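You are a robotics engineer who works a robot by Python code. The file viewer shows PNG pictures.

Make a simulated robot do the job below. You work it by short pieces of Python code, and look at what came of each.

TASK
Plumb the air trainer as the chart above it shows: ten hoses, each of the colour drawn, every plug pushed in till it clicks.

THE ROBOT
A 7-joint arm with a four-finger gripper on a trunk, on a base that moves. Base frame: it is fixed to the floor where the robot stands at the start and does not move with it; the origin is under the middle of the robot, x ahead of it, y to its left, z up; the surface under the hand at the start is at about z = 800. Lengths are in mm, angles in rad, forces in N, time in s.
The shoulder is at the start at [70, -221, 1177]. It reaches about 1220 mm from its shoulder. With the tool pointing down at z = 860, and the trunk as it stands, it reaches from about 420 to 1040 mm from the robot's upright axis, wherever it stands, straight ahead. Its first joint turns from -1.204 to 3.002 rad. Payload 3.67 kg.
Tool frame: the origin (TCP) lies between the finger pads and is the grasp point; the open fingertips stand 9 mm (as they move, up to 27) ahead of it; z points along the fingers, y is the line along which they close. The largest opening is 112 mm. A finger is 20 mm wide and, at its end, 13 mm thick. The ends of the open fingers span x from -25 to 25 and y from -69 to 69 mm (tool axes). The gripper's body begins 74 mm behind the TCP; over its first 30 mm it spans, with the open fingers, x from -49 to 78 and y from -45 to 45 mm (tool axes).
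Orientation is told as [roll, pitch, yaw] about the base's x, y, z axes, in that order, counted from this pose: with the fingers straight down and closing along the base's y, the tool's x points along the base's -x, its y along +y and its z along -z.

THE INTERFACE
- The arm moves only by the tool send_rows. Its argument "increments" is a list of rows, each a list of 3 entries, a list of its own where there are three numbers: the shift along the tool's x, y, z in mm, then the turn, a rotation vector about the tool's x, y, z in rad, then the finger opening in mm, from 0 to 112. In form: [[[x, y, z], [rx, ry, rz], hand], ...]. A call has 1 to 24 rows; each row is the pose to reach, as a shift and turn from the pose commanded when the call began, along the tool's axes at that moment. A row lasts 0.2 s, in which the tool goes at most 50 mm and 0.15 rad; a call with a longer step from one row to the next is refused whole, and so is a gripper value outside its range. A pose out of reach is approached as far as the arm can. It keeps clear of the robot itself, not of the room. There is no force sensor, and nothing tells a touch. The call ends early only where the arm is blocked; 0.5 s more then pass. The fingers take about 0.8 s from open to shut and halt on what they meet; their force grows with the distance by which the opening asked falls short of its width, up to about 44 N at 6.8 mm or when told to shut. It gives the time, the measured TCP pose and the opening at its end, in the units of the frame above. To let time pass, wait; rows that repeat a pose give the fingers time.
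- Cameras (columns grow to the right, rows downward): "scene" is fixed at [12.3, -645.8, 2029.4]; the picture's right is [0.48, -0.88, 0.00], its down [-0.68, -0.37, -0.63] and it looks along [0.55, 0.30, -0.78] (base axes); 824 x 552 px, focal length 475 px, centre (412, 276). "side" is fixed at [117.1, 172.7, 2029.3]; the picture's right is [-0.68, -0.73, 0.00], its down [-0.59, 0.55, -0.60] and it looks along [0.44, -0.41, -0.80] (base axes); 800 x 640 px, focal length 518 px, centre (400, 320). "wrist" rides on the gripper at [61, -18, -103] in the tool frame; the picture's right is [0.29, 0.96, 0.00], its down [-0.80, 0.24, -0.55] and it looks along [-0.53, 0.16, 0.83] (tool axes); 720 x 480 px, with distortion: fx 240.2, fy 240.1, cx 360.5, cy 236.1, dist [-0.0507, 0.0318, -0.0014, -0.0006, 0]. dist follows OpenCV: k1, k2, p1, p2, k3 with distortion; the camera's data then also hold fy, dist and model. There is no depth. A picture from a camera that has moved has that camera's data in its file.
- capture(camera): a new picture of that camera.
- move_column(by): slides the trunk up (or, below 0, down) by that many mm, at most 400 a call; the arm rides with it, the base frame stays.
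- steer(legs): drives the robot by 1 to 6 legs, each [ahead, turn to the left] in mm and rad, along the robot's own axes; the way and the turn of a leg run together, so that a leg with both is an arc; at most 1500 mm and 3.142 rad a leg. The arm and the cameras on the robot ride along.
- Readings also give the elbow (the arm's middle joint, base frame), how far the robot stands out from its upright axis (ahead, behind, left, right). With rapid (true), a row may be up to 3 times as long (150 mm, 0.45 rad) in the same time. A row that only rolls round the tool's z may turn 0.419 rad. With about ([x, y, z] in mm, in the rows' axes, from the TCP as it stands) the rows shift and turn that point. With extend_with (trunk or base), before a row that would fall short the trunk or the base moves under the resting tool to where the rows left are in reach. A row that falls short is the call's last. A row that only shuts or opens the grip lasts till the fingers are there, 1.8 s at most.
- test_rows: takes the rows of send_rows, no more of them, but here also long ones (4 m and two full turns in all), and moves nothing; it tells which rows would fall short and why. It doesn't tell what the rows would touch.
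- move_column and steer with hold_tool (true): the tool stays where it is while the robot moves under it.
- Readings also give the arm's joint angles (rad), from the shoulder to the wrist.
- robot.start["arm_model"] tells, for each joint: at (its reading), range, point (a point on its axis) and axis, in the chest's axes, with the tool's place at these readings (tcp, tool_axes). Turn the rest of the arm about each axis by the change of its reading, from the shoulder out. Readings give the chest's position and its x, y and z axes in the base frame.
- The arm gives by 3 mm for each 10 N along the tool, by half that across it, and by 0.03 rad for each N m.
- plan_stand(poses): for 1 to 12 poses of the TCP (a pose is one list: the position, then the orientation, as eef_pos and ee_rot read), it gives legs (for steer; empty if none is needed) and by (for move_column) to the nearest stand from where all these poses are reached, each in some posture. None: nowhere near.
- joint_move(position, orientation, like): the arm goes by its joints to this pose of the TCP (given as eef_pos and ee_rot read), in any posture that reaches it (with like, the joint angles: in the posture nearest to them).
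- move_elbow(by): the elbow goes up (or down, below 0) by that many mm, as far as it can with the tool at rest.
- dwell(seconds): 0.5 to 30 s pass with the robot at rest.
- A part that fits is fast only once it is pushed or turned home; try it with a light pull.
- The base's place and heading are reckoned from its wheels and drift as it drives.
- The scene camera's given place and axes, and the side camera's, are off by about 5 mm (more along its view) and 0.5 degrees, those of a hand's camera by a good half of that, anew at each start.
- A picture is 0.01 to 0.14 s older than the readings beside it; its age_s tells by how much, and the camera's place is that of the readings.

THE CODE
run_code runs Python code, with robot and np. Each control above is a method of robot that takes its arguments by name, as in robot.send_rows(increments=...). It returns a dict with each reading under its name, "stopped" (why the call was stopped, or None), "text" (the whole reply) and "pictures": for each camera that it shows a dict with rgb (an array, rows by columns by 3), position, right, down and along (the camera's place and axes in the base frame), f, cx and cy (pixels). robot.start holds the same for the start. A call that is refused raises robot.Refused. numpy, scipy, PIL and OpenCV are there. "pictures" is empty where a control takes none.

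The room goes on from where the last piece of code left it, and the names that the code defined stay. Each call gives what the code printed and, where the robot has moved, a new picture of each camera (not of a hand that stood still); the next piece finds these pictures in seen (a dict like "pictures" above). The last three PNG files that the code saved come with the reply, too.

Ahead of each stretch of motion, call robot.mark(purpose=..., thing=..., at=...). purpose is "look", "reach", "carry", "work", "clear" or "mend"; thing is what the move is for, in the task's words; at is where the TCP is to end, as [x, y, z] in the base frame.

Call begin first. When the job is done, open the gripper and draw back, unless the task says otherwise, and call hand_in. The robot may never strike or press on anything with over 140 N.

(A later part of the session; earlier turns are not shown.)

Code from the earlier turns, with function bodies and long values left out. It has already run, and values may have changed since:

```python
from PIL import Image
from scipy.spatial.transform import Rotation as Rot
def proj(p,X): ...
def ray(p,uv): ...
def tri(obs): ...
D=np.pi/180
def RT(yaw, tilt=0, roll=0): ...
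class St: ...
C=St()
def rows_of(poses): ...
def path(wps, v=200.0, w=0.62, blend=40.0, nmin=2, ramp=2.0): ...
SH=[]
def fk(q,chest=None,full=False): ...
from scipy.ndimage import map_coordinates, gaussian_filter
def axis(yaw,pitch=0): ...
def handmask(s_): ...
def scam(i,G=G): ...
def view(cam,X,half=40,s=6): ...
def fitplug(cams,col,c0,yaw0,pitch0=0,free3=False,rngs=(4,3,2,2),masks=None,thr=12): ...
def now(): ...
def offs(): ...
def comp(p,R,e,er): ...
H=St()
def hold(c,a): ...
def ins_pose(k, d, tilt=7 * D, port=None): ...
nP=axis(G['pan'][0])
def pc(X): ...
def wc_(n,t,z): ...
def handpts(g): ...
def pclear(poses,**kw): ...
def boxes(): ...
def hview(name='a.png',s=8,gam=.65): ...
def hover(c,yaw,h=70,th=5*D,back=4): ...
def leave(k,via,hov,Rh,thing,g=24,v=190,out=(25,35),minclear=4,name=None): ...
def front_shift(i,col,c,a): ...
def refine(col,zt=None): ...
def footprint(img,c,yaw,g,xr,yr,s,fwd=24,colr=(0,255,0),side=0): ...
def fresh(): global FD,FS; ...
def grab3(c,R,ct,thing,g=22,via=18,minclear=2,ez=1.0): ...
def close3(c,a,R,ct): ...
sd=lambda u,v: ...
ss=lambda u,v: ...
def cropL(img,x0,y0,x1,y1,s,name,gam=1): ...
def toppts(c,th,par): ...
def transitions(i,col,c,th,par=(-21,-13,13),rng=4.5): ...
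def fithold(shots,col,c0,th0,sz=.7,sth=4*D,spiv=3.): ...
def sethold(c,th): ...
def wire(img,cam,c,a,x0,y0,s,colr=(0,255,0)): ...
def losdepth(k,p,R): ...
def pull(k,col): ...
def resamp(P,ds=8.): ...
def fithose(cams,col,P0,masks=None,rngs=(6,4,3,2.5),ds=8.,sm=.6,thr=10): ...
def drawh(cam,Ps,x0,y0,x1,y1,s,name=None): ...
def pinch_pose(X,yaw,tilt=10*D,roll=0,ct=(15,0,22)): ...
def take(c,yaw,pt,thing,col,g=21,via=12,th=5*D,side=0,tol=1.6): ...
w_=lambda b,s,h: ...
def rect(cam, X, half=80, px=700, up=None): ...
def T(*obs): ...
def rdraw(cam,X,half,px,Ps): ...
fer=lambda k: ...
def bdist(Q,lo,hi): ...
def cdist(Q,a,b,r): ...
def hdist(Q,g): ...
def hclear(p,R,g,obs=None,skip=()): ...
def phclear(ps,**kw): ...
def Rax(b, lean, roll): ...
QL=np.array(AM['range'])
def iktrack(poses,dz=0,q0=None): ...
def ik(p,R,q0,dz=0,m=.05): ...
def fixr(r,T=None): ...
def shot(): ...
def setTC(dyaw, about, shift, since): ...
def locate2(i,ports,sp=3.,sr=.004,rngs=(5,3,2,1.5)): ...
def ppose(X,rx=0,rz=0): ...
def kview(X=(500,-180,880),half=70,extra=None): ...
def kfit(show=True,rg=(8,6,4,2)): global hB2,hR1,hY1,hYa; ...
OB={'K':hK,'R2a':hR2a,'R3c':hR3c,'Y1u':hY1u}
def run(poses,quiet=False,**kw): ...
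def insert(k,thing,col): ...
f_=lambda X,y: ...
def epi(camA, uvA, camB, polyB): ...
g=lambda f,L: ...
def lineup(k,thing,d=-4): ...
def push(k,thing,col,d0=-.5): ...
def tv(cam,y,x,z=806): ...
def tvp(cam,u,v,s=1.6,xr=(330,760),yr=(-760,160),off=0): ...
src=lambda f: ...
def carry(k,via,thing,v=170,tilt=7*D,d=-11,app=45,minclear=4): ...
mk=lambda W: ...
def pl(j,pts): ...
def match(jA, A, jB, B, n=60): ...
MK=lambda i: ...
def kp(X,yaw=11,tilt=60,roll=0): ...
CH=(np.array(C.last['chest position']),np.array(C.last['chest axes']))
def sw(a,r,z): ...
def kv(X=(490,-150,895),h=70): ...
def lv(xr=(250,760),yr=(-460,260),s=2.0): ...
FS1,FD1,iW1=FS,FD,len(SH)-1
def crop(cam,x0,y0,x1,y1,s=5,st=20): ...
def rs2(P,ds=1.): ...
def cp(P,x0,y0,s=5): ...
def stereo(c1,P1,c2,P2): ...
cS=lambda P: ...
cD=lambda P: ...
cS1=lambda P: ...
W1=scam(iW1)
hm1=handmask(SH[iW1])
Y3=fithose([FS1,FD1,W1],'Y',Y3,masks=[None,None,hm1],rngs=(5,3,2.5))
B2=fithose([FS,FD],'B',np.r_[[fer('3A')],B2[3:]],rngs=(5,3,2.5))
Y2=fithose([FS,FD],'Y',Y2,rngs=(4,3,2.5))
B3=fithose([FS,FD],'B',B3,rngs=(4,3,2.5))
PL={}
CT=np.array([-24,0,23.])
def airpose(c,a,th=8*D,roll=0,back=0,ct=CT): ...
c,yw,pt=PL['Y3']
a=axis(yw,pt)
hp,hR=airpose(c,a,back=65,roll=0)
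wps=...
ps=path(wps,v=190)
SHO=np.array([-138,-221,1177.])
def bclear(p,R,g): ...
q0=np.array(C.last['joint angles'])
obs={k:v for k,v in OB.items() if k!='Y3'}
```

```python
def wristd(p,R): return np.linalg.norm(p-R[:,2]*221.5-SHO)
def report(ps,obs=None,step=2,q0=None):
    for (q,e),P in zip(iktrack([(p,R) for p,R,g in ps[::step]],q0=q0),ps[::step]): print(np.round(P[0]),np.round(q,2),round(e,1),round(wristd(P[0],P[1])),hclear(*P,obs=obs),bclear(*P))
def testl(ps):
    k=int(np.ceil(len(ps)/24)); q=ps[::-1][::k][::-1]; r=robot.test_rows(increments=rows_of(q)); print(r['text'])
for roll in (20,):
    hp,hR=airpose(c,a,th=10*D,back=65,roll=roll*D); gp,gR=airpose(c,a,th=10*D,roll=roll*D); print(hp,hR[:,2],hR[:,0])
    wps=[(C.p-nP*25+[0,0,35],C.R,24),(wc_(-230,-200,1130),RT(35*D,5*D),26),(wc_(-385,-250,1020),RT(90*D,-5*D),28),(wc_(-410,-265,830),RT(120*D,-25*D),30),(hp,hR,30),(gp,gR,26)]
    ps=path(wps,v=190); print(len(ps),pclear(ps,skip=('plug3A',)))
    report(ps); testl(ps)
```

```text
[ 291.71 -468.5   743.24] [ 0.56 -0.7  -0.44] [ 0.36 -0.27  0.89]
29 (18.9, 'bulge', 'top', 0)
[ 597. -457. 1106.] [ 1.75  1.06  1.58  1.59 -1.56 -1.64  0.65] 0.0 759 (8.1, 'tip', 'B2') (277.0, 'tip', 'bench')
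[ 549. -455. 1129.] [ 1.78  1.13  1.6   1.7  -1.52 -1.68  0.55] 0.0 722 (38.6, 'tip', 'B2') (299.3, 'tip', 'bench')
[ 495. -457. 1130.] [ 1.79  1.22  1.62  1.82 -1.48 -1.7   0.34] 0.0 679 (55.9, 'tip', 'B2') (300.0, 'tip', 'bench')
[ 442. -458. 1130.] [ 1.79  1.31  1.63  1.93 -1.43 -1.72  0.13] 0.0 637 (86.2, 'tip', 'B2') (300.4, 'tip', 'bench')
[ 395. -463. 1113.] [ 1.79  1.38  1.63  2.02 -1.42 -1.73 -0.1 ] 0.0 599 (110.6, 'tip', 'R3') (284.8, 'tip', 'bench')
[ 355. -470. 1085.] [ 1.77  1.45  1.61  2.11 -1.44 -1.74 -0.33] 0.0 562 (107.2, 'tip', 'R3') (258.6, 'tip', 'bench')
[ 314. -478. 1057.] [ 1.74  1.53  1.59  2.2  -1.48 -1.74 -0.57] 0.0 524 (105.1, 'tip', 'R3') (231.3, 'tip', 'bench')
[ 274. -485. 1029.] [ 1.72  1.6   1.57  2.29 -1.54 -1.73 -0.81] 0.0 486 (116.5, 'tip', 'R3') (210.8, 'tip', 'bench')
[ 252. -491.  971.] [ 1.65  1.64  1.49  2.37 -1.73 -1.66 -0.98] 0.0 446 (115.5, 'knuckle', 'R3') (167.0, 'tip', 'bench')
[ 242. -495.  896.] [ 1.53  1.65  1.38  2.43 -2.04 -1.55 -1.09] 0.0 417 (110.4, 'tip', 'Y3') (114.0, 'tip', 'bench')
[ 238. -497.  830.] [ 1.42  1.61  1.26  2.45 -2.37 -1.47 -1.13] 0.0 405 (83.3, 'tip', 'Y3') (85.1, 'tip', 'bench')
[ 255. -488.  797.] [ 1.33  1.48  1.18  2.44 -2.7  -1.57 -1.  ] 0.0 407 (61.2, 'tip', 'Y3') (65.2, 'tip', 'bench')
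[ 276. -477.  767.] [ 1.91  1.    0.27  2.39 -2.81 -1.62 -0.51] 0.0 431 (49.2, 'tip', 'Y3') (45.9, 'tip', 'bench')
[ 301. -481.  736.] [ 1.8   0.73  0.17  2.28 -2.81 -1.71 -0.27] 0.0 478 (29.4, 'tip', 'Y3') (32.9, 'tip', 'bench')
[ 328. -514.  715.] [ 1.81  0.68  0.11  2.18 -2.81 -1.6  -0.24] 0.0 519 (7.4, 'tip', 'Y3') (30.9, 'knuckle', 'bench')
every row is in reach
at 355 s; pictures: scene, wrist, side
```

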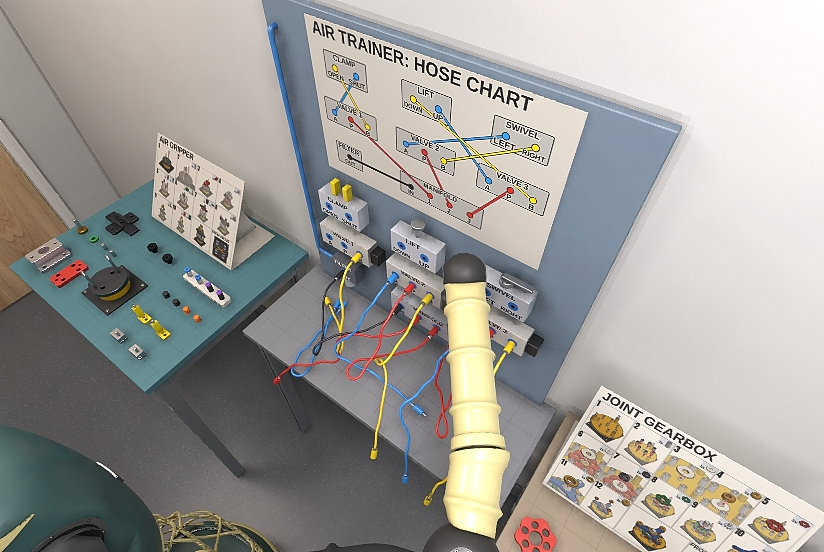

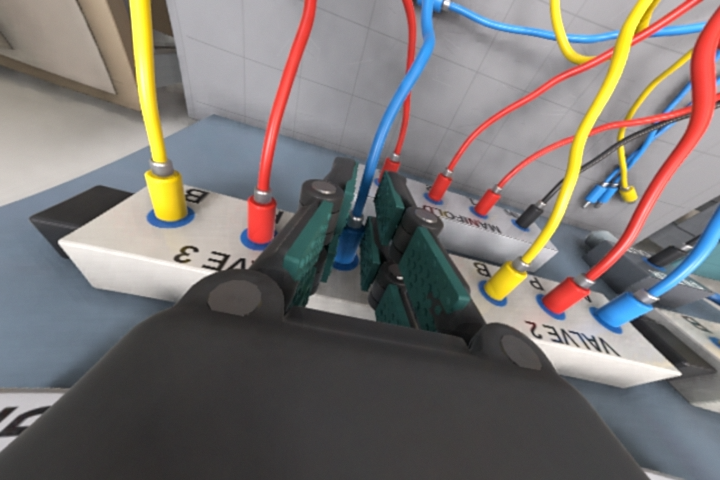

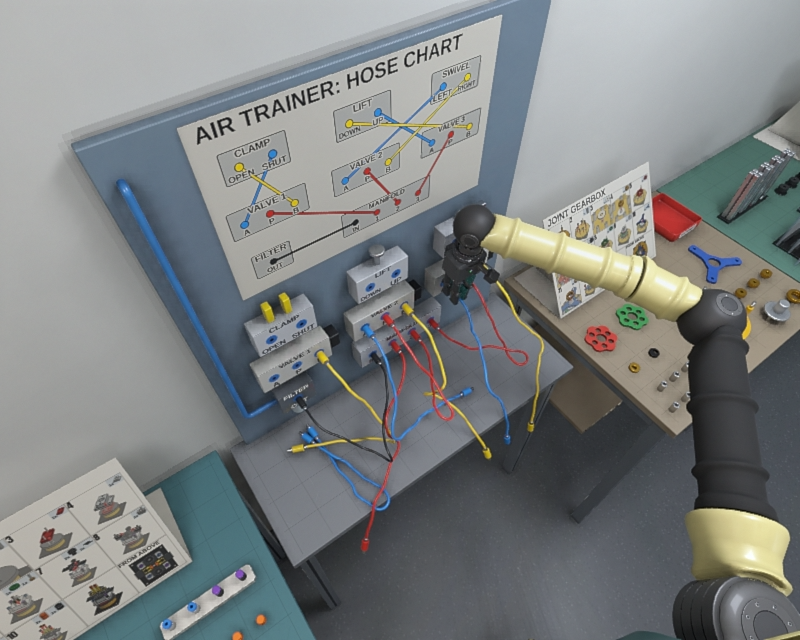

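```python
def armpts(q,dz=0):
    ch=(CH[0]+(np.array([0,0,dz]) if np.isscalar(dz) else np.array(dz)),CH[1]); p,R,pts=fk(q,ch,True); return pts[3],p-R[:,2]*221.5
print(armpts(q0),C.last['elbow'])
def fclear(el,wr):
    S=np.linspace(el,wr,15); return min((round(float(np.linalg.norm(S[:,None]-P[None],axis=2).min()-55)),k) for k,P in OB.items())
for dz in (0,200):
    print('dz',dz)
    for (q,e),P in zip(iktrack([(p,R) for p,R,g in ps[::2]],dz=dz),ps[::2]):
        el,wr=armpts(q,dz); print(np.round(P[0]),np.round(q,2),round(e,1),np.round(el),np.round(wr),fclear(el,wr))
```

```text
(array([ 148.87, -656.73, 1236.6 ]), array([ 580.43, -455.35, 1307.23])) [np.float64(146.53), np.float64(-656.89), np.float64(1243.1)]
dz 0
[ 597. -457. 1106.] [ 1.75  1.06  1.58  1.59 -1.56 -1.64  0.65] 0.0 [ 142. -660. 1242.] [ 569. -453. 1326.] (203, 'B2')
[ 549. -455. 1129.] [ 1.78  1.13  1.6   1.7  -1.52 -1.68  0.55] 0.0 [ 110. -679. 1245.] [ 523. -455. 1349.] (235, 'B2')
[ 495. -457. 1130.] [ 1.79  1.22  1.62  1.82 -1.48 -1.7   0.34] 0.0 [  69. -700. 1238.] [ 472. -462. 1350.] (249, 'B2')
[ 442. -458. 1130.] [ 1.79  1.31  1.63  1.93 -1.43 -1.72  0.13] 0.0 [  29. -716. 1231.] [ 423. -468. 1350.] (268, 'B2')
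[ 395. -463. 1113.] [ 1.79  1.38  1.63  2.02 -1.42 -1.73 -0.1 ] 0.0 [  -7. -727. 1221.] [ 384. -471. 1334.] (272, 'B2')
[ 355. -470. 1085.] [ 1.77  1.45  1.61  2.11 -1.44 -1.74 -0.33] 0.0 [ -42. -735. 1211.] [ 349. -471. 1307.] (269, 'B2')
[ 314. -478. 1057.] [ 1.74  1.53  1.59  2.2  -1.48 -1.74 -0.57] 0.0 [ -79. -741. 1202.] [ 312. -470. 1279.] (272, 'B2')
[ 274. -485. 1029.] [ 1.72  1.6   1.57  2.29 -1.54 -1.73 -0.81] 0.0 [-117. -744. 1193.] [ 274. -469. 1250.] (271, 'R3')
[ 252. -491.  971.] [ 1.65  1.64  1.49  2.37 -1.73 -1.66 -0.98] 0.0 [-140. -744. 1187.] [ 243. -453. 1189.] (239, 'R3')
[ 242. -495.  896.] [ 1.53  1.65  1.38  2.43 -2.04 -1.55 -1.09] 0.0 [-143. -744. 1184.] [ 215. -432. 1106.] (205, 'R3')
[ 238. -497.  830.] [ 1.42  1.61  1.26  2.45 -2.37 -1.47 -1.13] 0.0 [-126. -744. 1177.] [ 187. -411. 1028.] (197, 'B2')
[ 255. -488.  797.] [ 1.33  1.48  1.18  2.44 -2.7  -1.57 -1.  ] 0.0 [ -64. -738. 1158.] [ 177. -368.  966.] (188, 'B2')
[ 276. -477.  767.] [ 1.91  1.    0.27  2.39 -2.81 -1.62 -0.51] 0.0 [ 145. -657. 1253.] [ 171. -333.  898.] (180, 'Y2')
[ 301. -481.  736.] [ 1.8   0.73  0.17  2.28 -2.81 -1.71 -0.27] 0.0 [ 254. -564. 1244.] [ 177. -326.  833.] (143, 'Y2')
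[ 328. -514.  715.] [ 1.81  0.68  0.11  2.18 -2.81 -1.6  -0.24] 0.0 [ 265. -549. 1249.] [ 204. -358.  812.] (109, 'Y2')
dz 200
[ 597. -457. 1106.] [ 1.54  1.08  1.49  1.61 -1.67 -1.36  0.68] 0.0 [ 140. -665. 1378.] [ 569. -453. 1326.] (203, 'B2')
[ 549. -455. 1129.] [ 1.56  1.16  1.5   1.74 -1.66 -1.39  0.57] 0.0 [ 102. -686. 1386.] [ 523. -455. 1349.] (235, 'B2')
[ 495. -457. 1130.] [ 1.57  1.25  1.5   1.86 -1.64 -1.4   0.35] 0.0 [  59. -706. 1387.] [ 472. -462. 1350.] (249, 'B2')
[ 442. -458. 1130.] [ 1.57  1.34  1.5   1.98 -1.62 -1.41  0.12] 0.0 [  16. -722. 1387.] [ 423. -468. 1350.] (268, 'B2')
[ 395. -463. 1113.] [ 1.55  1.41  1.48  2.06 -1.63 -1.41 -0.1 ] 0.0 [ -18. -731. 1384.] [ 384. -471. 1334.] (272, 'B2')
[ 355. -470. 1085.] [ 1.52  1.46  1.44  2.12 -1.68 -1.4  -0.33] 0.0 [ -46. -736. 1381.] [ 349. -471. 1307.] (269, 'B2')
[ 314. -478. 1057.] [ 1.49  1.52  1.41  2.19 -1.75 -1.39 -0.55] 0.0 [ -74. -741. 1379.] [ 312. -470. 1279.] (272, 'B2')
[ 274. -485. 1029.] [ 1.45  1.57  1.37  2.25 -1.84 -1.36 -0.77] 0.0 [-101. -743. 1378.] [ 274. -469. 1250.] (271, 'R3')
[ 252. -491.  971.] [ 1.37  1.55  1.29  2.27 -2.06 -1.3  -0.87] 0.0 [ -95. -742. 1371.] [ 243. -453. 1189.] (239, 'R3')
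[ 242. -495.  896.] [ 1.26  1.48  1.19  2.25 -2.37 -1.24 -0.88] 0.0 [ -64. -738. 1352.] [ 215. -432. 1106.] (205, 'R3')
[ 238. -497.  830.] [ 1.16  1.38  1.1   2.2  -2.67 -1.24 -0.85] 0.0 [ -24. -728. 1322.] [ 187. -411. 1028.] (197, 'B2')
[ 255. -488.  797.] [ 1.6   0.94  0.35  2.13 -2.81 -1.3  -0.33] 0.0 [ 180. -636. 1366.] [ 177. -368.  966.] (188, 'B2')
[ 276. -477.  767.] [ 1.49  0.68  0.28  2.03 -2.81 -1.5  -0.14] 0.0 [ 270. -542. 1321.] [ 171. -333.  898.] (179, 'B2')
[ 301. -481.  736.] [ 1.37  0.58  0.29  1.88 -2.81 -1.63 -0.13] 0.0 [ 289. -498. 1268.] [ 177. -326.  833.] (143, 'Y2')
[ 328. -514.  715.] [ 1.37  0.56  0.25  1.78 -2.81 -1.53 -0.12] 0.0 [ 291. -494. 1265.] [ 204. -358.  812.] (109, 'Y2')
at 355 s; pictures: none, as the robot has not moved
```

```python
c,yw,pt=PL['Y3']; a=axis(yw,pt); RL=25*D; TH=10*D
hp,hR=airpose(c,a,th=TH,back=60,roll=RL)
via=[(wc_(-230,-200,1130),RT(35*D,5*D)),(wc_(-375,-265,1020),RT(90*D,-5*D)),(wc_(-395,-285,830),RT(118*D,-25*D))]
ps=path([(C.p-nP*25+[0,0,35],C.R,24)]+[(q,R,28) for q,R in via]+[(hp,hR,28)],v=190); print(phclear(ps[4:]),min(bclear(*q) for q in ps),min(wristd(*q[:2]) for q in ps)); testl(ps)
leave('3A',via,hp,hR,'yellow hose plug',g=28)
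W=scam(len(SH)-1); fresh()
img,w=view(W,c,55,8); wire(img,W,c,a,*w); Image.fromarray(img).save('a.png')
```

```text
(28.2, 'knuckle', 'B2', 23) (32.4, 'tip', 'bench') 422.8458977335307
every row is in reach
28 clearance (43.6, 'tip', 'plug3P', 0)
t 361.5 pos [ 271.49 -497.09  789.6 ] err [1.89 0.08 0.01] rot err deg [-0.01  0.37  0.08] gap 27.3 stopped None q [1.353, 1.429, 1.141, 2.389, -2.709, -1.618, -0.97] elbow [ -39. -731. 1155.]
t 363.3 pos [ 298.98 -470.48  739.6 ] err [-0.76 -2.69 -0.7 ] rot err deg [-0.09 -0.02  0.15] gap 27.3 stopped None q [1.62, 0.939, 0.49, 2.253, -2.861, -1.852, -0.525] elbow [ 182. -631. 1183.]
at 363 s; pictures: scene, wrist, side, a.png
```

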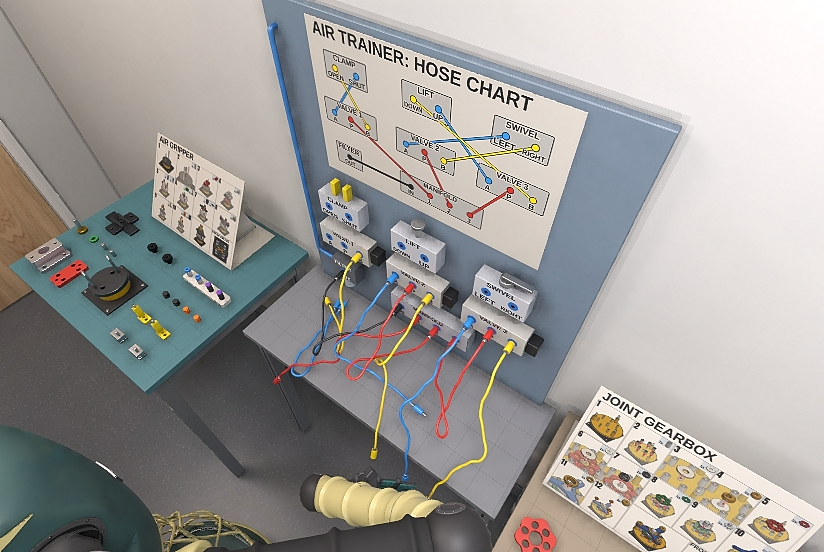

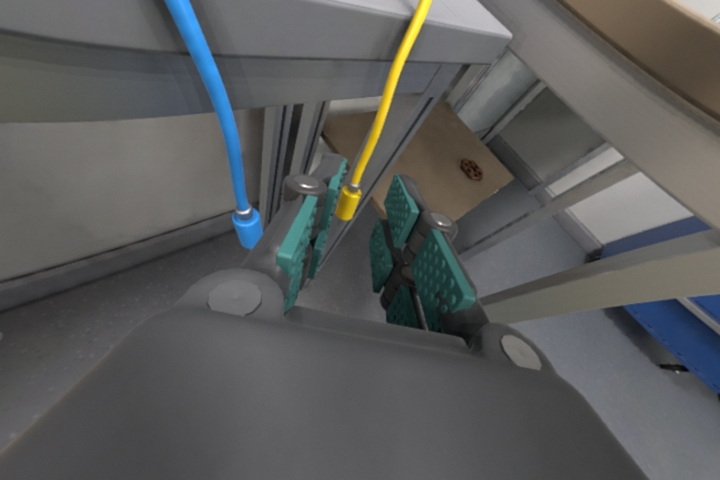

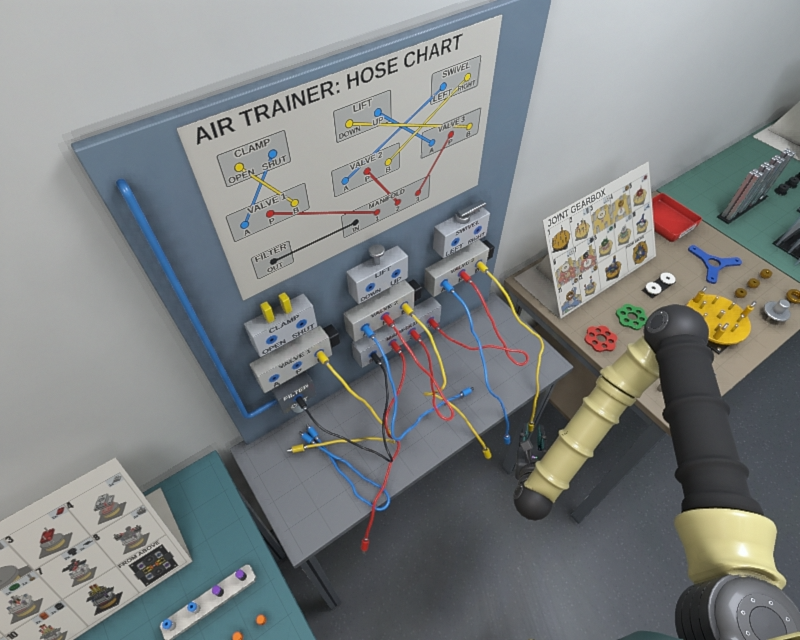

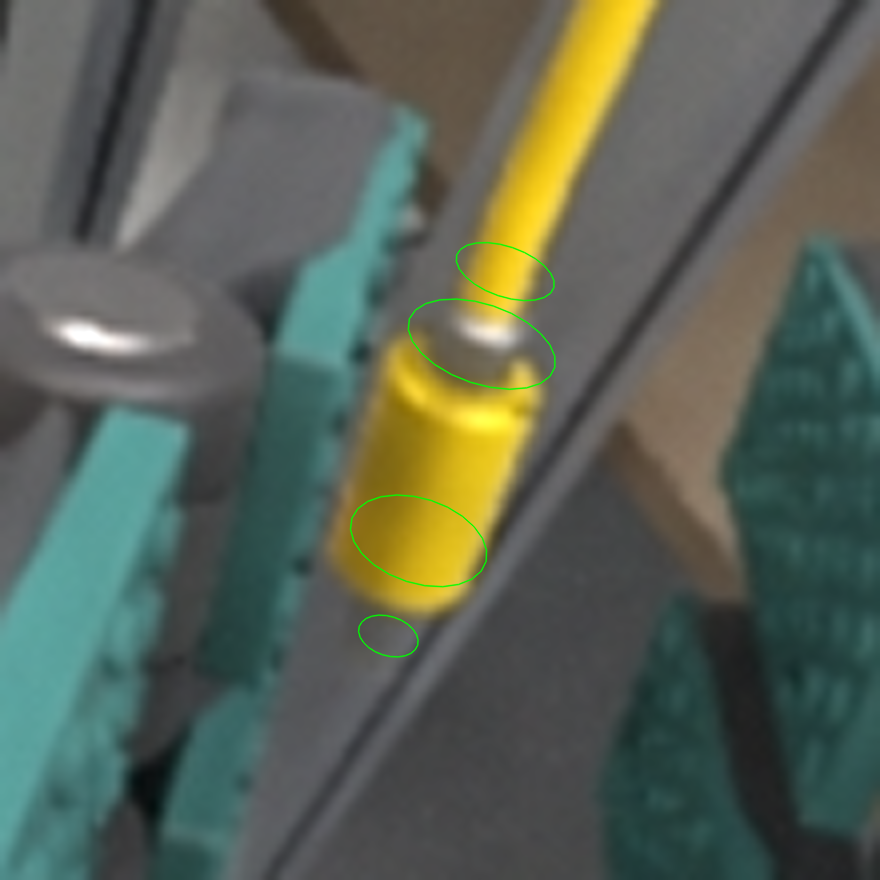

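```python
iA=len(SH)-1; WA=scam(iA)
c1,y1,p1=fitplug([WA],'Y',c,yw,pt,free3=True,rngs=(6,4,3,2))
c1,y1,p1=fitplug([WA,FS1,FD1,W1],'Y',c1,y1,p1,free3=True,rngs=(3,3,2))
def Rnear(a,th,Rprev):
    # grip on a plug along a, rolled as near as may be to Rprev
    rs=np.arange(-180,180,.5)*D; R0_=Rax(a,th,0); k=np.argmin([Rot.from_matrix(Rprev.T@Rot.from_rotvec(a*r).as_matrix()@R0_).magnitude() for r in rs]); return Rot.from_rotvec(a*rs[k]).as_matrix()@R0_
a1=axis(y1,p1); print(a1,a, np.degrees(np.arccos(a1@a)))
def stepin(c,a,th,back,g,thing,ct=CT,v=80,Rp=None):
    R=Rnear(a,th,C.R if Rp is None else Rp); p=c-R@ct-R[:,2]*back; e,er=offs(); p1,R1=comp(p,R,e*.5,er*.5)
    ps_=path([(p1,R1,g)],v=v); print('clear',pclear(ps_),min(bclear(*q) for q in ps_))
    robot.mark(purpose='reach',thing=thing,at=(c-R@ct).tolist()); run(ps_); shot(); return scam(len(SH)-1)
WB=stepin(c1,a1,TH,24,27,'yellow hose plug')
c2,y2,p2=fitplug([WB],'Y',c1,y1,p1,free3=True,rngs=(4,3,2))
c2,y2,p2=fitplug([WA,WB],'Y',c2,y2,p2,free3=True,rngs=(3,3,2))
img,w=view(WB,c2,55,8); wire(img,WB,c2,axis(y2,p2),*w); Image.fromarray(img).save('a.png')
```

```text
plug [ 331.17 -520.18  682.79] yaw 160.6 pitch -79.0 n [26] rms 0.16
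plug [ 332.55 -523.69  678.79] yaw 148.9 pitch -74.1 n [26, 26, 22, 26] rms 0.36
[-0.23  0.14 -0.96] [-0.25  0.14 -0.96] 1.195085995734517
clear (319.7, 'cam', 'plugM3', 3) (32.6, 'tip', 'bench')
t 364.4 pos [ 318.28 -494.4   718.8 ] err [ 0.81 -0.73 -2.17] rot err deg [0.12 0.35 0.  ] gap 27.3 stopped None q [1.662, 0.906, 0.412, 2.187, -2.848, -1.772, -0.473] elbow [ 195. -623. 1192.]
plug [ 331.66 -521.11  682.29] yaw 154.6 pitch -77.0 n [25] rms 0.08
plug [ 331.73 -521.38  681.71] yaw 153.2 pitch -76.6 n [25, 25] rms 0.15
at 364 s; pictures: scene, wrist, side, a.png
```

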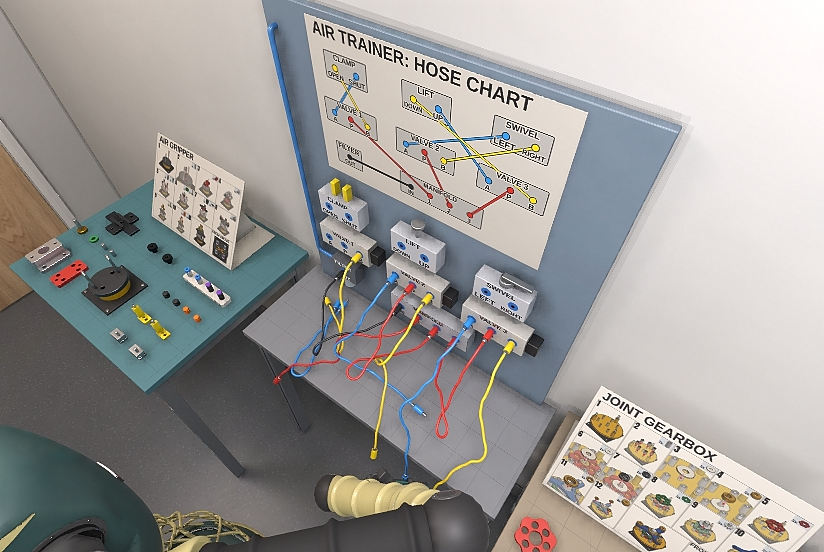

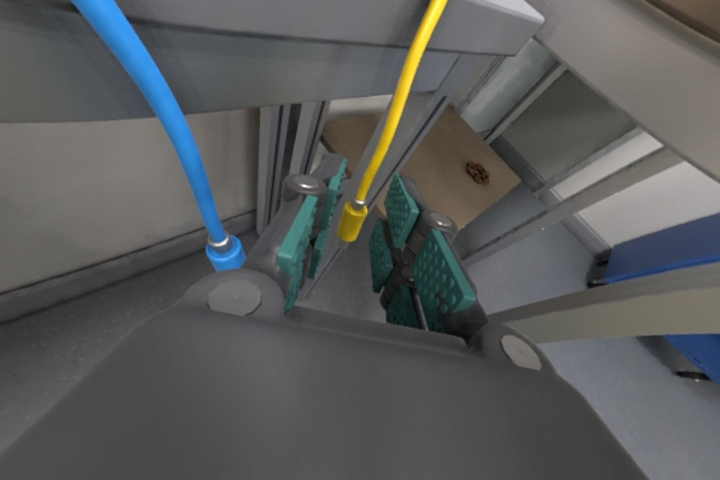

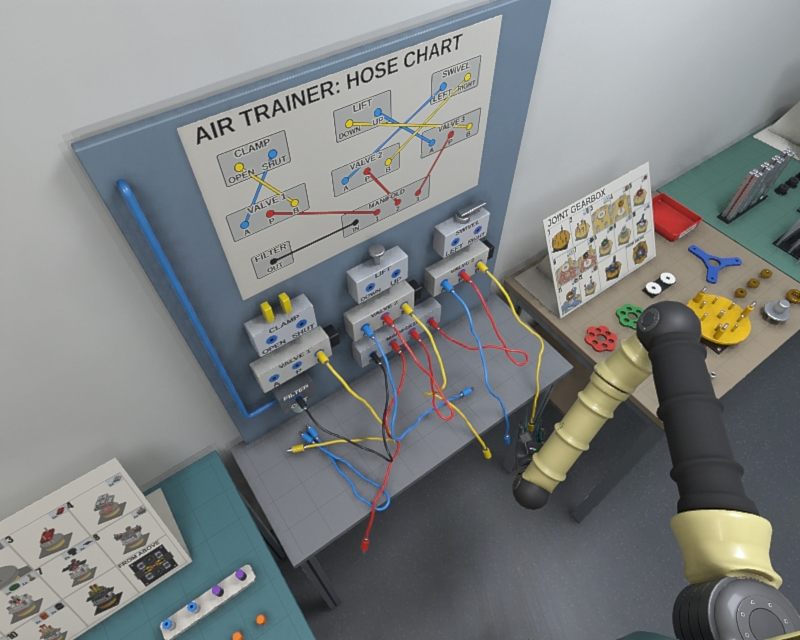

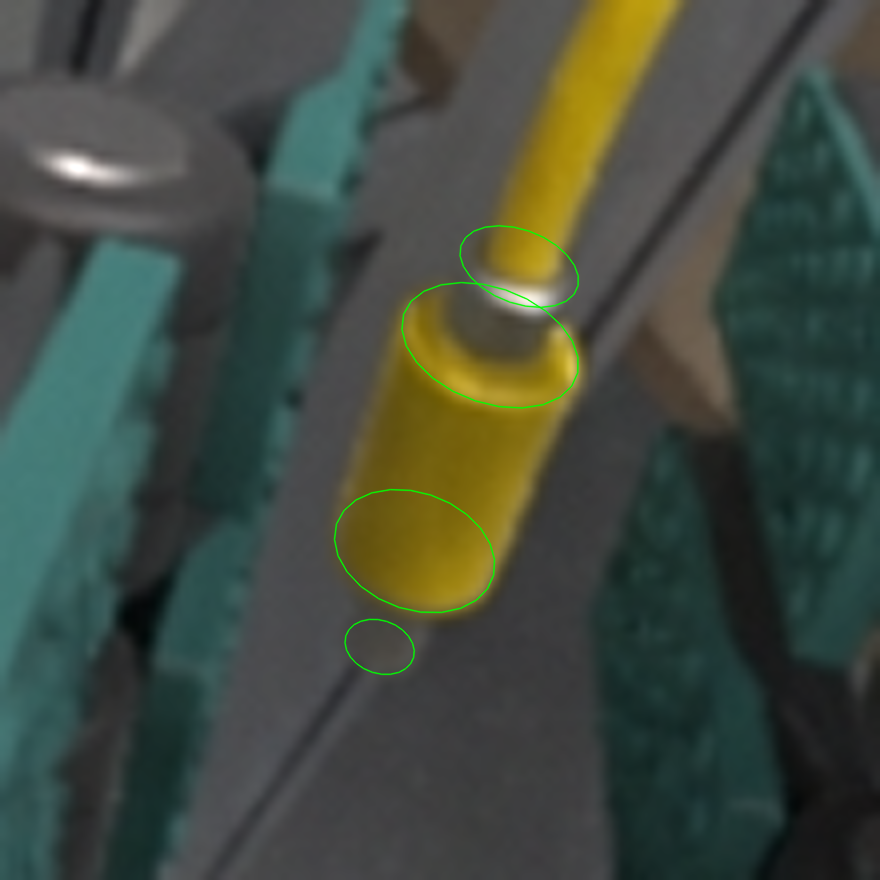

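```python
CT2=np.array([-24,0,22.])
def airtake(c,a,th,col,thing,cams,ct=CT2,g=24):
    Wc=stepin(c,a,th,0,g,thing,ct=ct,v=70)
    c3,y3,p3=fitplug(cams+[Wc],col,c,np.arctan2(a[1],a[0]),np.arcsin(a[2]),free3=True,rngs=(3,3,2),masks=[None]*len(cams)+[None])
    p,R=now(); q=R.T@(c3-p); print('before closing, in tool',q,R.T@axis(y3,p3))
    assert np.abs(q-ct).max()<3.5
    d=q-ct; d=np.where(np.abs(d)>.8,d,0)
    run([(C.p+C.R@d,C.R,C.g-3.5),(C.p+C.R@d,C.R,6)]); shot(); hold(c3,axis(y3,p3))
    sethold(*fithold([len(SH)-1],col,H.c.copy(),H.th,sz=.9,sth=3*D)); hview()
airtake(c2,axis(y2,p2),9*D,'Y','yellow hose plug',[WA,WB])
```

```text
clear (319.7, 'cam', 'plugM3', 0) (33.0, 'knuckle', 'bench')
t 365.8 pos [ 329.34 -510.46  711.  ] err [ 2.19 -0.83 -1.73] rot err deg [0.02 0.24 0.28] gap 24.4 stopped None q [1.653, 0.867, 0.368, 2.136, -2.88, -1.782, -0.429] elbow [ 206. -611. 1185.]
plug [ 332.18 -522.23  680.25] yaw 148.9 pitch -75.2 n [26, 25, 23] rms 0.43
before closing, in tool [-24.88   1.48  21.93] [-0.99 -0.01  0.13]
t 366.7 pos [ 327.55 -511.57  711.7 ] err [ 1.84 -1.27 -0.37] rot err deg [0.03 0.16 0.1 ] gap 16.1 stopped None q [1.667, 0.824, 0.325, 2.131, -2.845, -1.772, -0.375] elbow [ 225. -598. 1196.]
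held [-25.32   0.    22.03] 7.23867753158463
in hand [-25.92  22.08] angle 8.4 [ 0.95 -1.24  0.13 -0.08  0.4  -0.2 ]
at 367 s; pictures: scene, wrist, side, a.png
```

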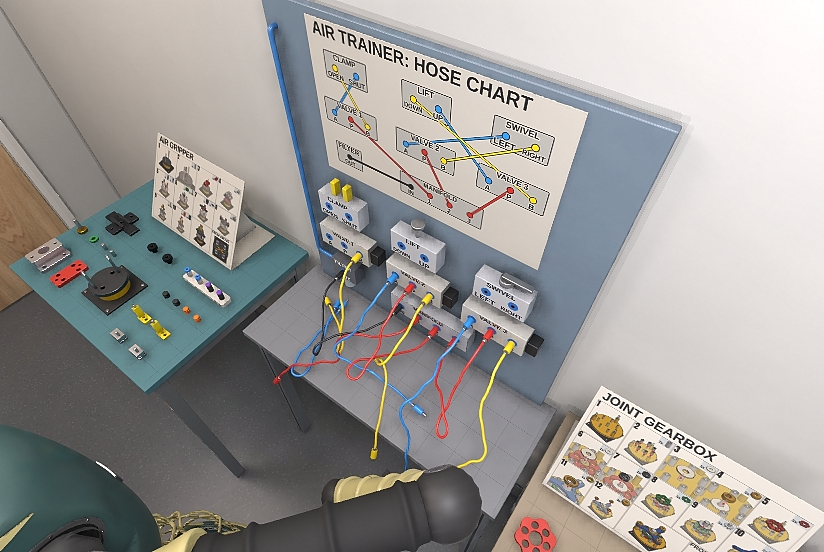

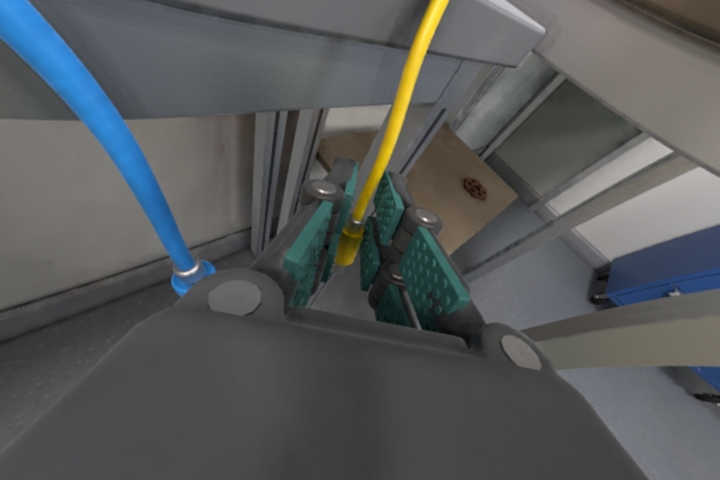

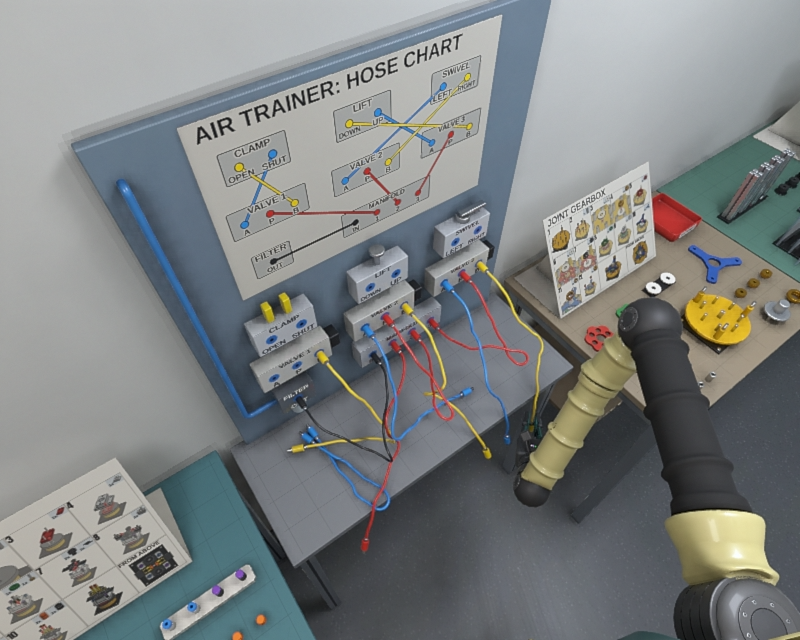

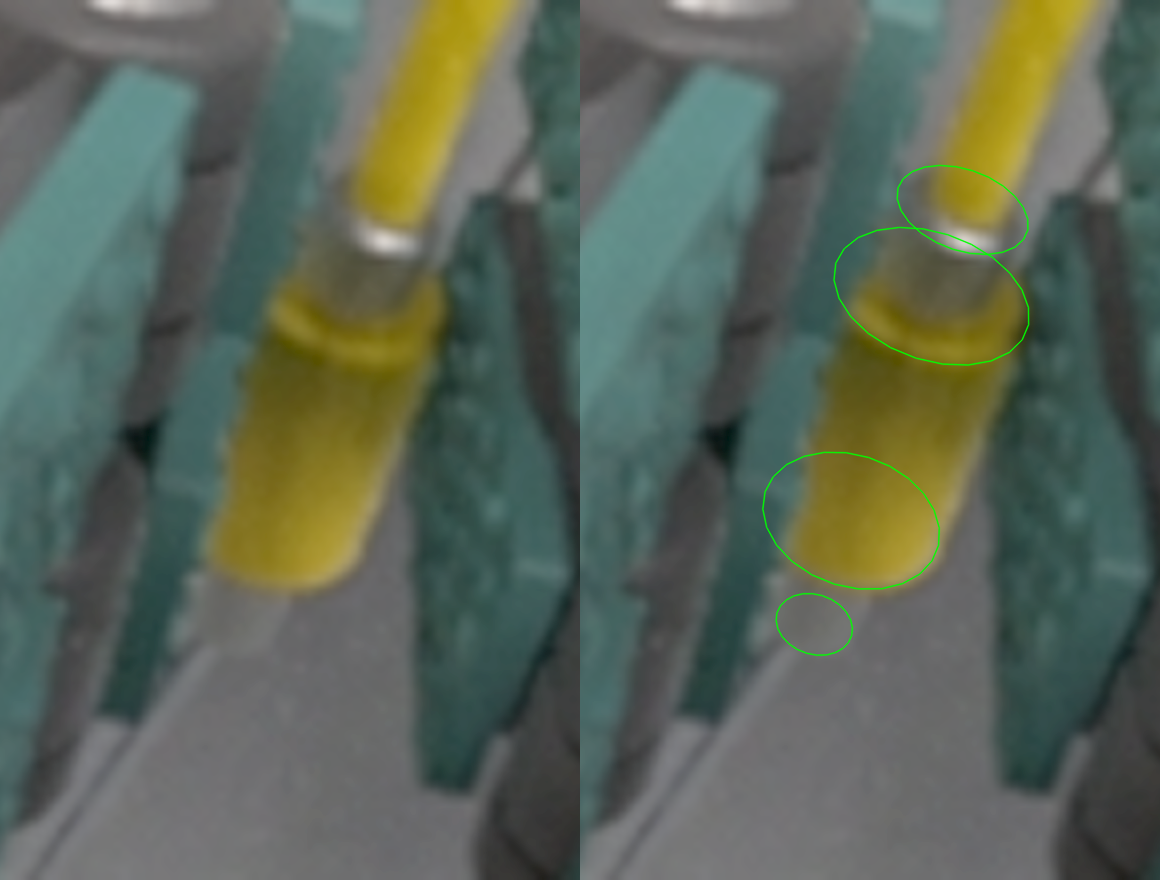

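```python
def ferpose(F,R): return np.array(F,float)-R@(H.c-H.a*21),R
tl=max(H.th+.5*D,7.3*D)
via=[ferpose(wc_(-345,-283,765),RT(128*D,-38*D)),ferpose(wc_(-372,-290,880),RT(135*D,-12*D)),ferpose(wc_(-385,-300,1060),RT(140*D,5*D)),ferpose(wc_(-370,-270,1215),RT(135*D,5*D)),ferpose(wc_(-310,-90,1250),RT(100*D,0)),ferpose(wc_(-215,25,1235),RT(40*D,4*D))]
p,R=ins_pose('DOWN',-11,tl)
ps=path([(q,Rq,6) for q,Rq in via]+[(p-nP*45+[0,0,5],R,6),(p,R,6)],v=190)
obs={k:v for k,v in OB.items() if k!='Y3'}
report(ps,obs=obs,step=3); testl(ps); print(len(ps),pclear(ps))
print([round(np.linalg.norm(q+Rq@(H.c-H.a*21)-fer('3B'))) for q,Rq,g in ps])
```

```text
[ 323. -511.  718.] [ 1.74  0.81  0.26  2.18 -2.81 -1.72 -0.34] 0.0 521 (28.6, 'prox', 'B2') (34.9, 'knuckle', 'bench')
[ 299. -517.  765.] [ 2.12  0.99  0.08  2.32 -2.74 -1.32 -0.51] 0.0 461 (61.5, 'prox', 'B2') (26.7, 'tip', 'bench')
[ 279. -525.  839.] [ 2.63  0.89 -0.28  2.36 -2.37 -0.78 -0.81] 0.0 446 (81.7, 'cam', 'R3') (53.2, 'tip', 'bench')
[ 266. -533.  939.] [ 2.6   0.22 -0.62  2.3  -2.38  0.18 -0.61] 0.0 479 (100.7, 'prox', 'R3') (132.3, 'tip', 'bench')
[ 260. -540. 1052.] [ 2.64  0.01 -0.79  2.19 -2.59  0.7  -0.48] 0.0 528 (139.3, 'tip', 'R3') (236.2, 'tip', 'bench')
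[ 268. -527. 1164.] [ 2.72 -0.13 -0.87  2.1  -2.67  0.99 -0.36] 0.0 567 (210.9, 'tip', 'R3') (342.5, 'tip', 'bench')
[ 294. -476. 1241.] [ 2.75 -0.28 -0.88  2.05 -2.62  1.17 -0.15] 0.0 590 (269.3, 'tip', 'R3') (416.5, 'tip', 'bench')
[ 341. -375. 1263.] [ 2.87 -0.35 -0.64  2.05 -2.65  1.14  0.47] 0.0 592 (260.8, 'tip', 'B2') (436.7, 'tip', 'bench')
[ 381. -319. 1265.] [ 2.9  -0.35 -0.5   2.   -2.65  1.13  0.99] 0.0 611 (251.0, 'tip', 'R2') (439.2, 'tip', 'bench')
[ 418. -282. 1260.] [ 2.87 -0.35 -0.43  1.95 -2.62  1.13  1.43] 0.0 632 (223.2, 'tip', 'R2') (432.9, 'tip', 'bench')
[ 455. -247. 1254.] [ 2.84 -0.35 -0.37  1.89 -2.59  1.11  1.87] 0.0 654 (202.8, 'tip', 'R2') (426.6, 'tip', 'bench')
[ 501. -242. 1241.] [ 2.77 -0.35 -0.37  1.82 -2.56  1.06  2.25] 0.0 680 (171.5, 'tip', 'R2') (412.7, 'tip', 'bench')
[ 548. -243. 1226.] [ 2.69 -0.35 -0.38  1.74 -2.55  1.01  2.64] 0.0 708 (140.2, 'tip', 'R2') (397.4, 'tip', 'bench')
[ 611. -249. 1216.] [ 2.57 -0.35 -0.44  1.59 -2.53  1.03  2.79] 0.0 760 (114.4, 'tip', 'R2') (386.8, 'tip', 'bench')
every row is in reach
40 (39.5, 'tip', 'top', 39)
[458, 453, 447, 442, 435, 424, 410, 398, 385, 372, 361, 353, 349, 347, 346, 348, 354, 359, 358, 358, 362, 370, 376, 378, 378, 378, 379, 381, 384, 387, 390, 387, 380, 373, 366, 360, 355, 350, 344, 342]
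at 367 s; pictures: scene, wrist, side
```

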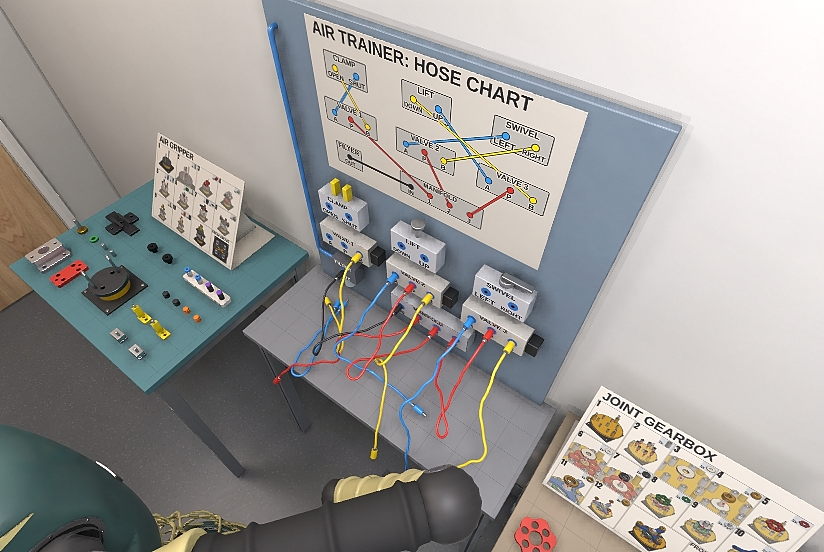

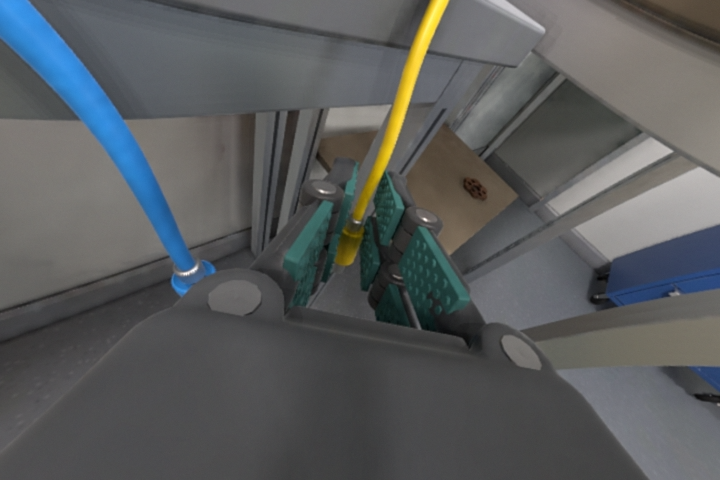

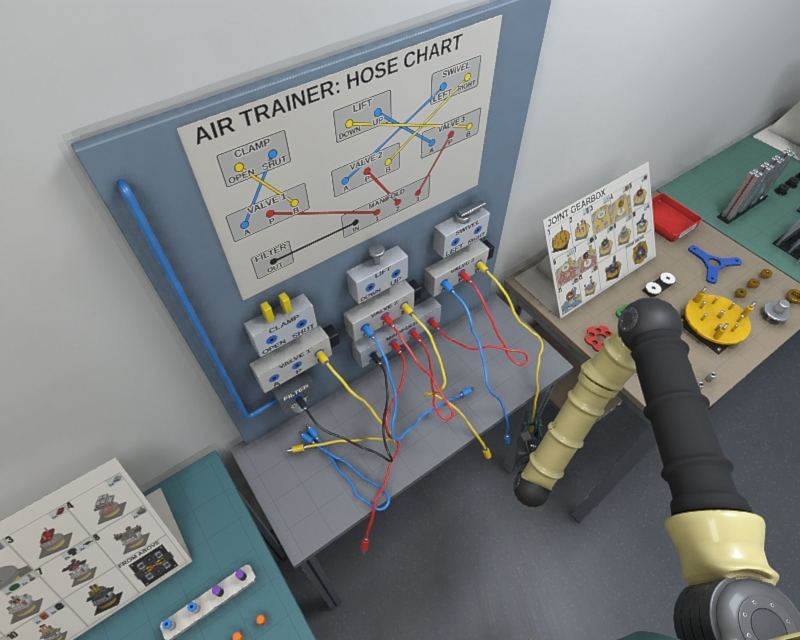

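```python
ps1=path([(q,Rq,6) for q,Rq in via[:4]],v=190)
robot.mark(purpose='carry',thing='yellow hose plug',at=p.tolist())
run(ps1); shot()
```

```text
t 371.4 pos [ 280.55 -513.06 1233.1 ] err [ 4.11  1.37 -0.37] rot err deg [ 0.03  0.19 -0.  ] gap 15.9 stopped None q [2.669, -0.255, -0.983, 2.033, -2.587, 1.192, -0.393] elbow [ 112. -121. 1639.]
at 371 s; pictures: scene, wrist, side
```

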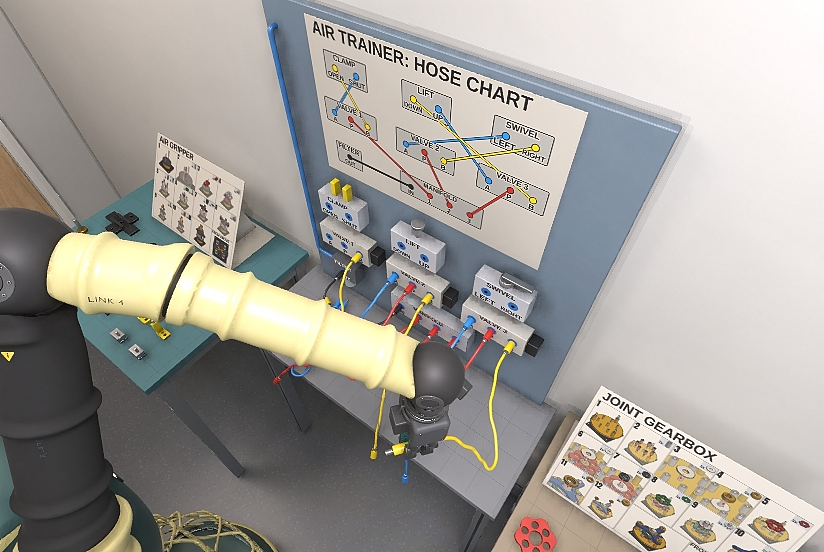

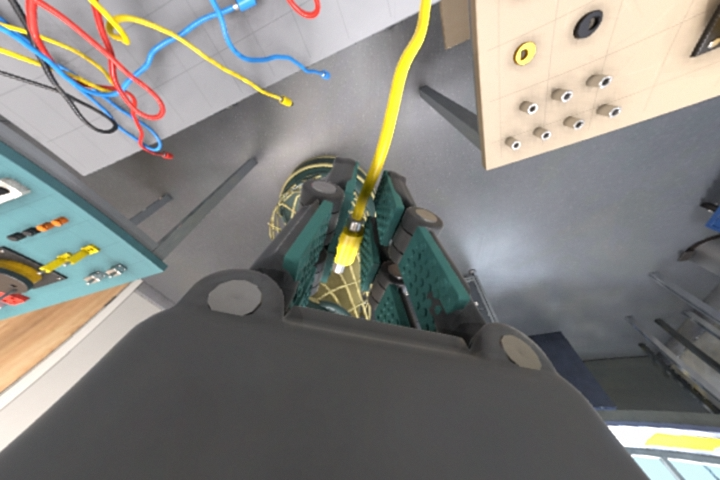

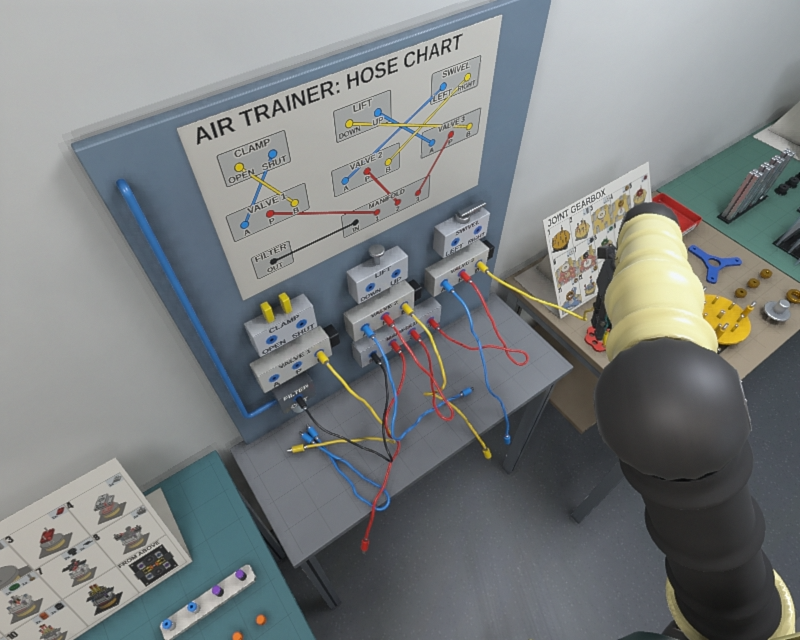

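```python
sethold(*fithold([len(SH)-1],'Y',H.c.copy(),H.th,sz=.7,sth=3*D)); hview('b.png')
tl=max(H.th+.5*D,7.3*D)
p,R=ins_pose('DOWN',-11,tl)
ps=path([(q,Rq,6) for q,Rq in via[4:]]+[(p-nP*45+[0,0,5],R,6),(p,R,6)],v=190)
report(ps,obs=obs,step=3); testl(ps+[(*ins_pose('DOWN',20,tl),6)])
```

```text
in hand [-26.02  22.24] angle 9.7 [-0.06 -0.04  0.06  0.05  0.41 -0.03]
[ 283. -501. 1236.] [ 2.67 -0.29 -0.99  2.04 -2.57  1.21 -0.35] 0.0 593 (267.2, 'tip', 'R3') (412.1, 'tip', 'bench')
[ 328. -404. 1257.] [ 2.83 -0.35 -0.73  2.06 -2.62  1.16  0.27] 0.0 589 (260.9, 'tip', 'B2') (430.7, 'tip', 'bench')
[ 370. -329. 1267.] [ 2.9  -0.35 -0.52  2.01 -2.66  1.13  0.86] 0.0 605 (259.8, 'tip', 'B2') (440.9, 'tip', 'bench')
[ 407. -293. 1261.] [ 2.88 -0.35 -0.45  1.96 -2.63  1.13  1.3 ] 0.0 626 (230.7, 'tip', 'R2') (434.7, 'tip', 'bench')
[ 443. -257. 1256.] [ 2.85 -0.35 -0.39  1.91 -2.6   1.11  1.73] 0.0 647 (208.8, 'tip', 'R2') (428.7, 'tip', 'bench')
[ 485. -242. 1245.] [ 2.8  -0.35 -0.37  1.84 -2.57  1.07  2.13] 0.0 670 (182.1, 'tip', 'R2') (417.3, 'tip', 'bench')
[ 533. -242. 1231.] [ 2.72 -0.35 -0.38  1.78 -2.54  1.    2.5 ] 0.0 695 (150.2, 'tip', 'R2') (401.6, 'tip', 'bench')
[ 595. -247. 1217.] [ 2.61 -0.35 -0.42  1.64 -2.53  0.99  2.78] 0.0 741 (118.4, 'tip', 'R2') (387.6, 'tip', 'bench')
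every row is in reach
at 372 s; pictures: scene, wrist, side, b.png
```

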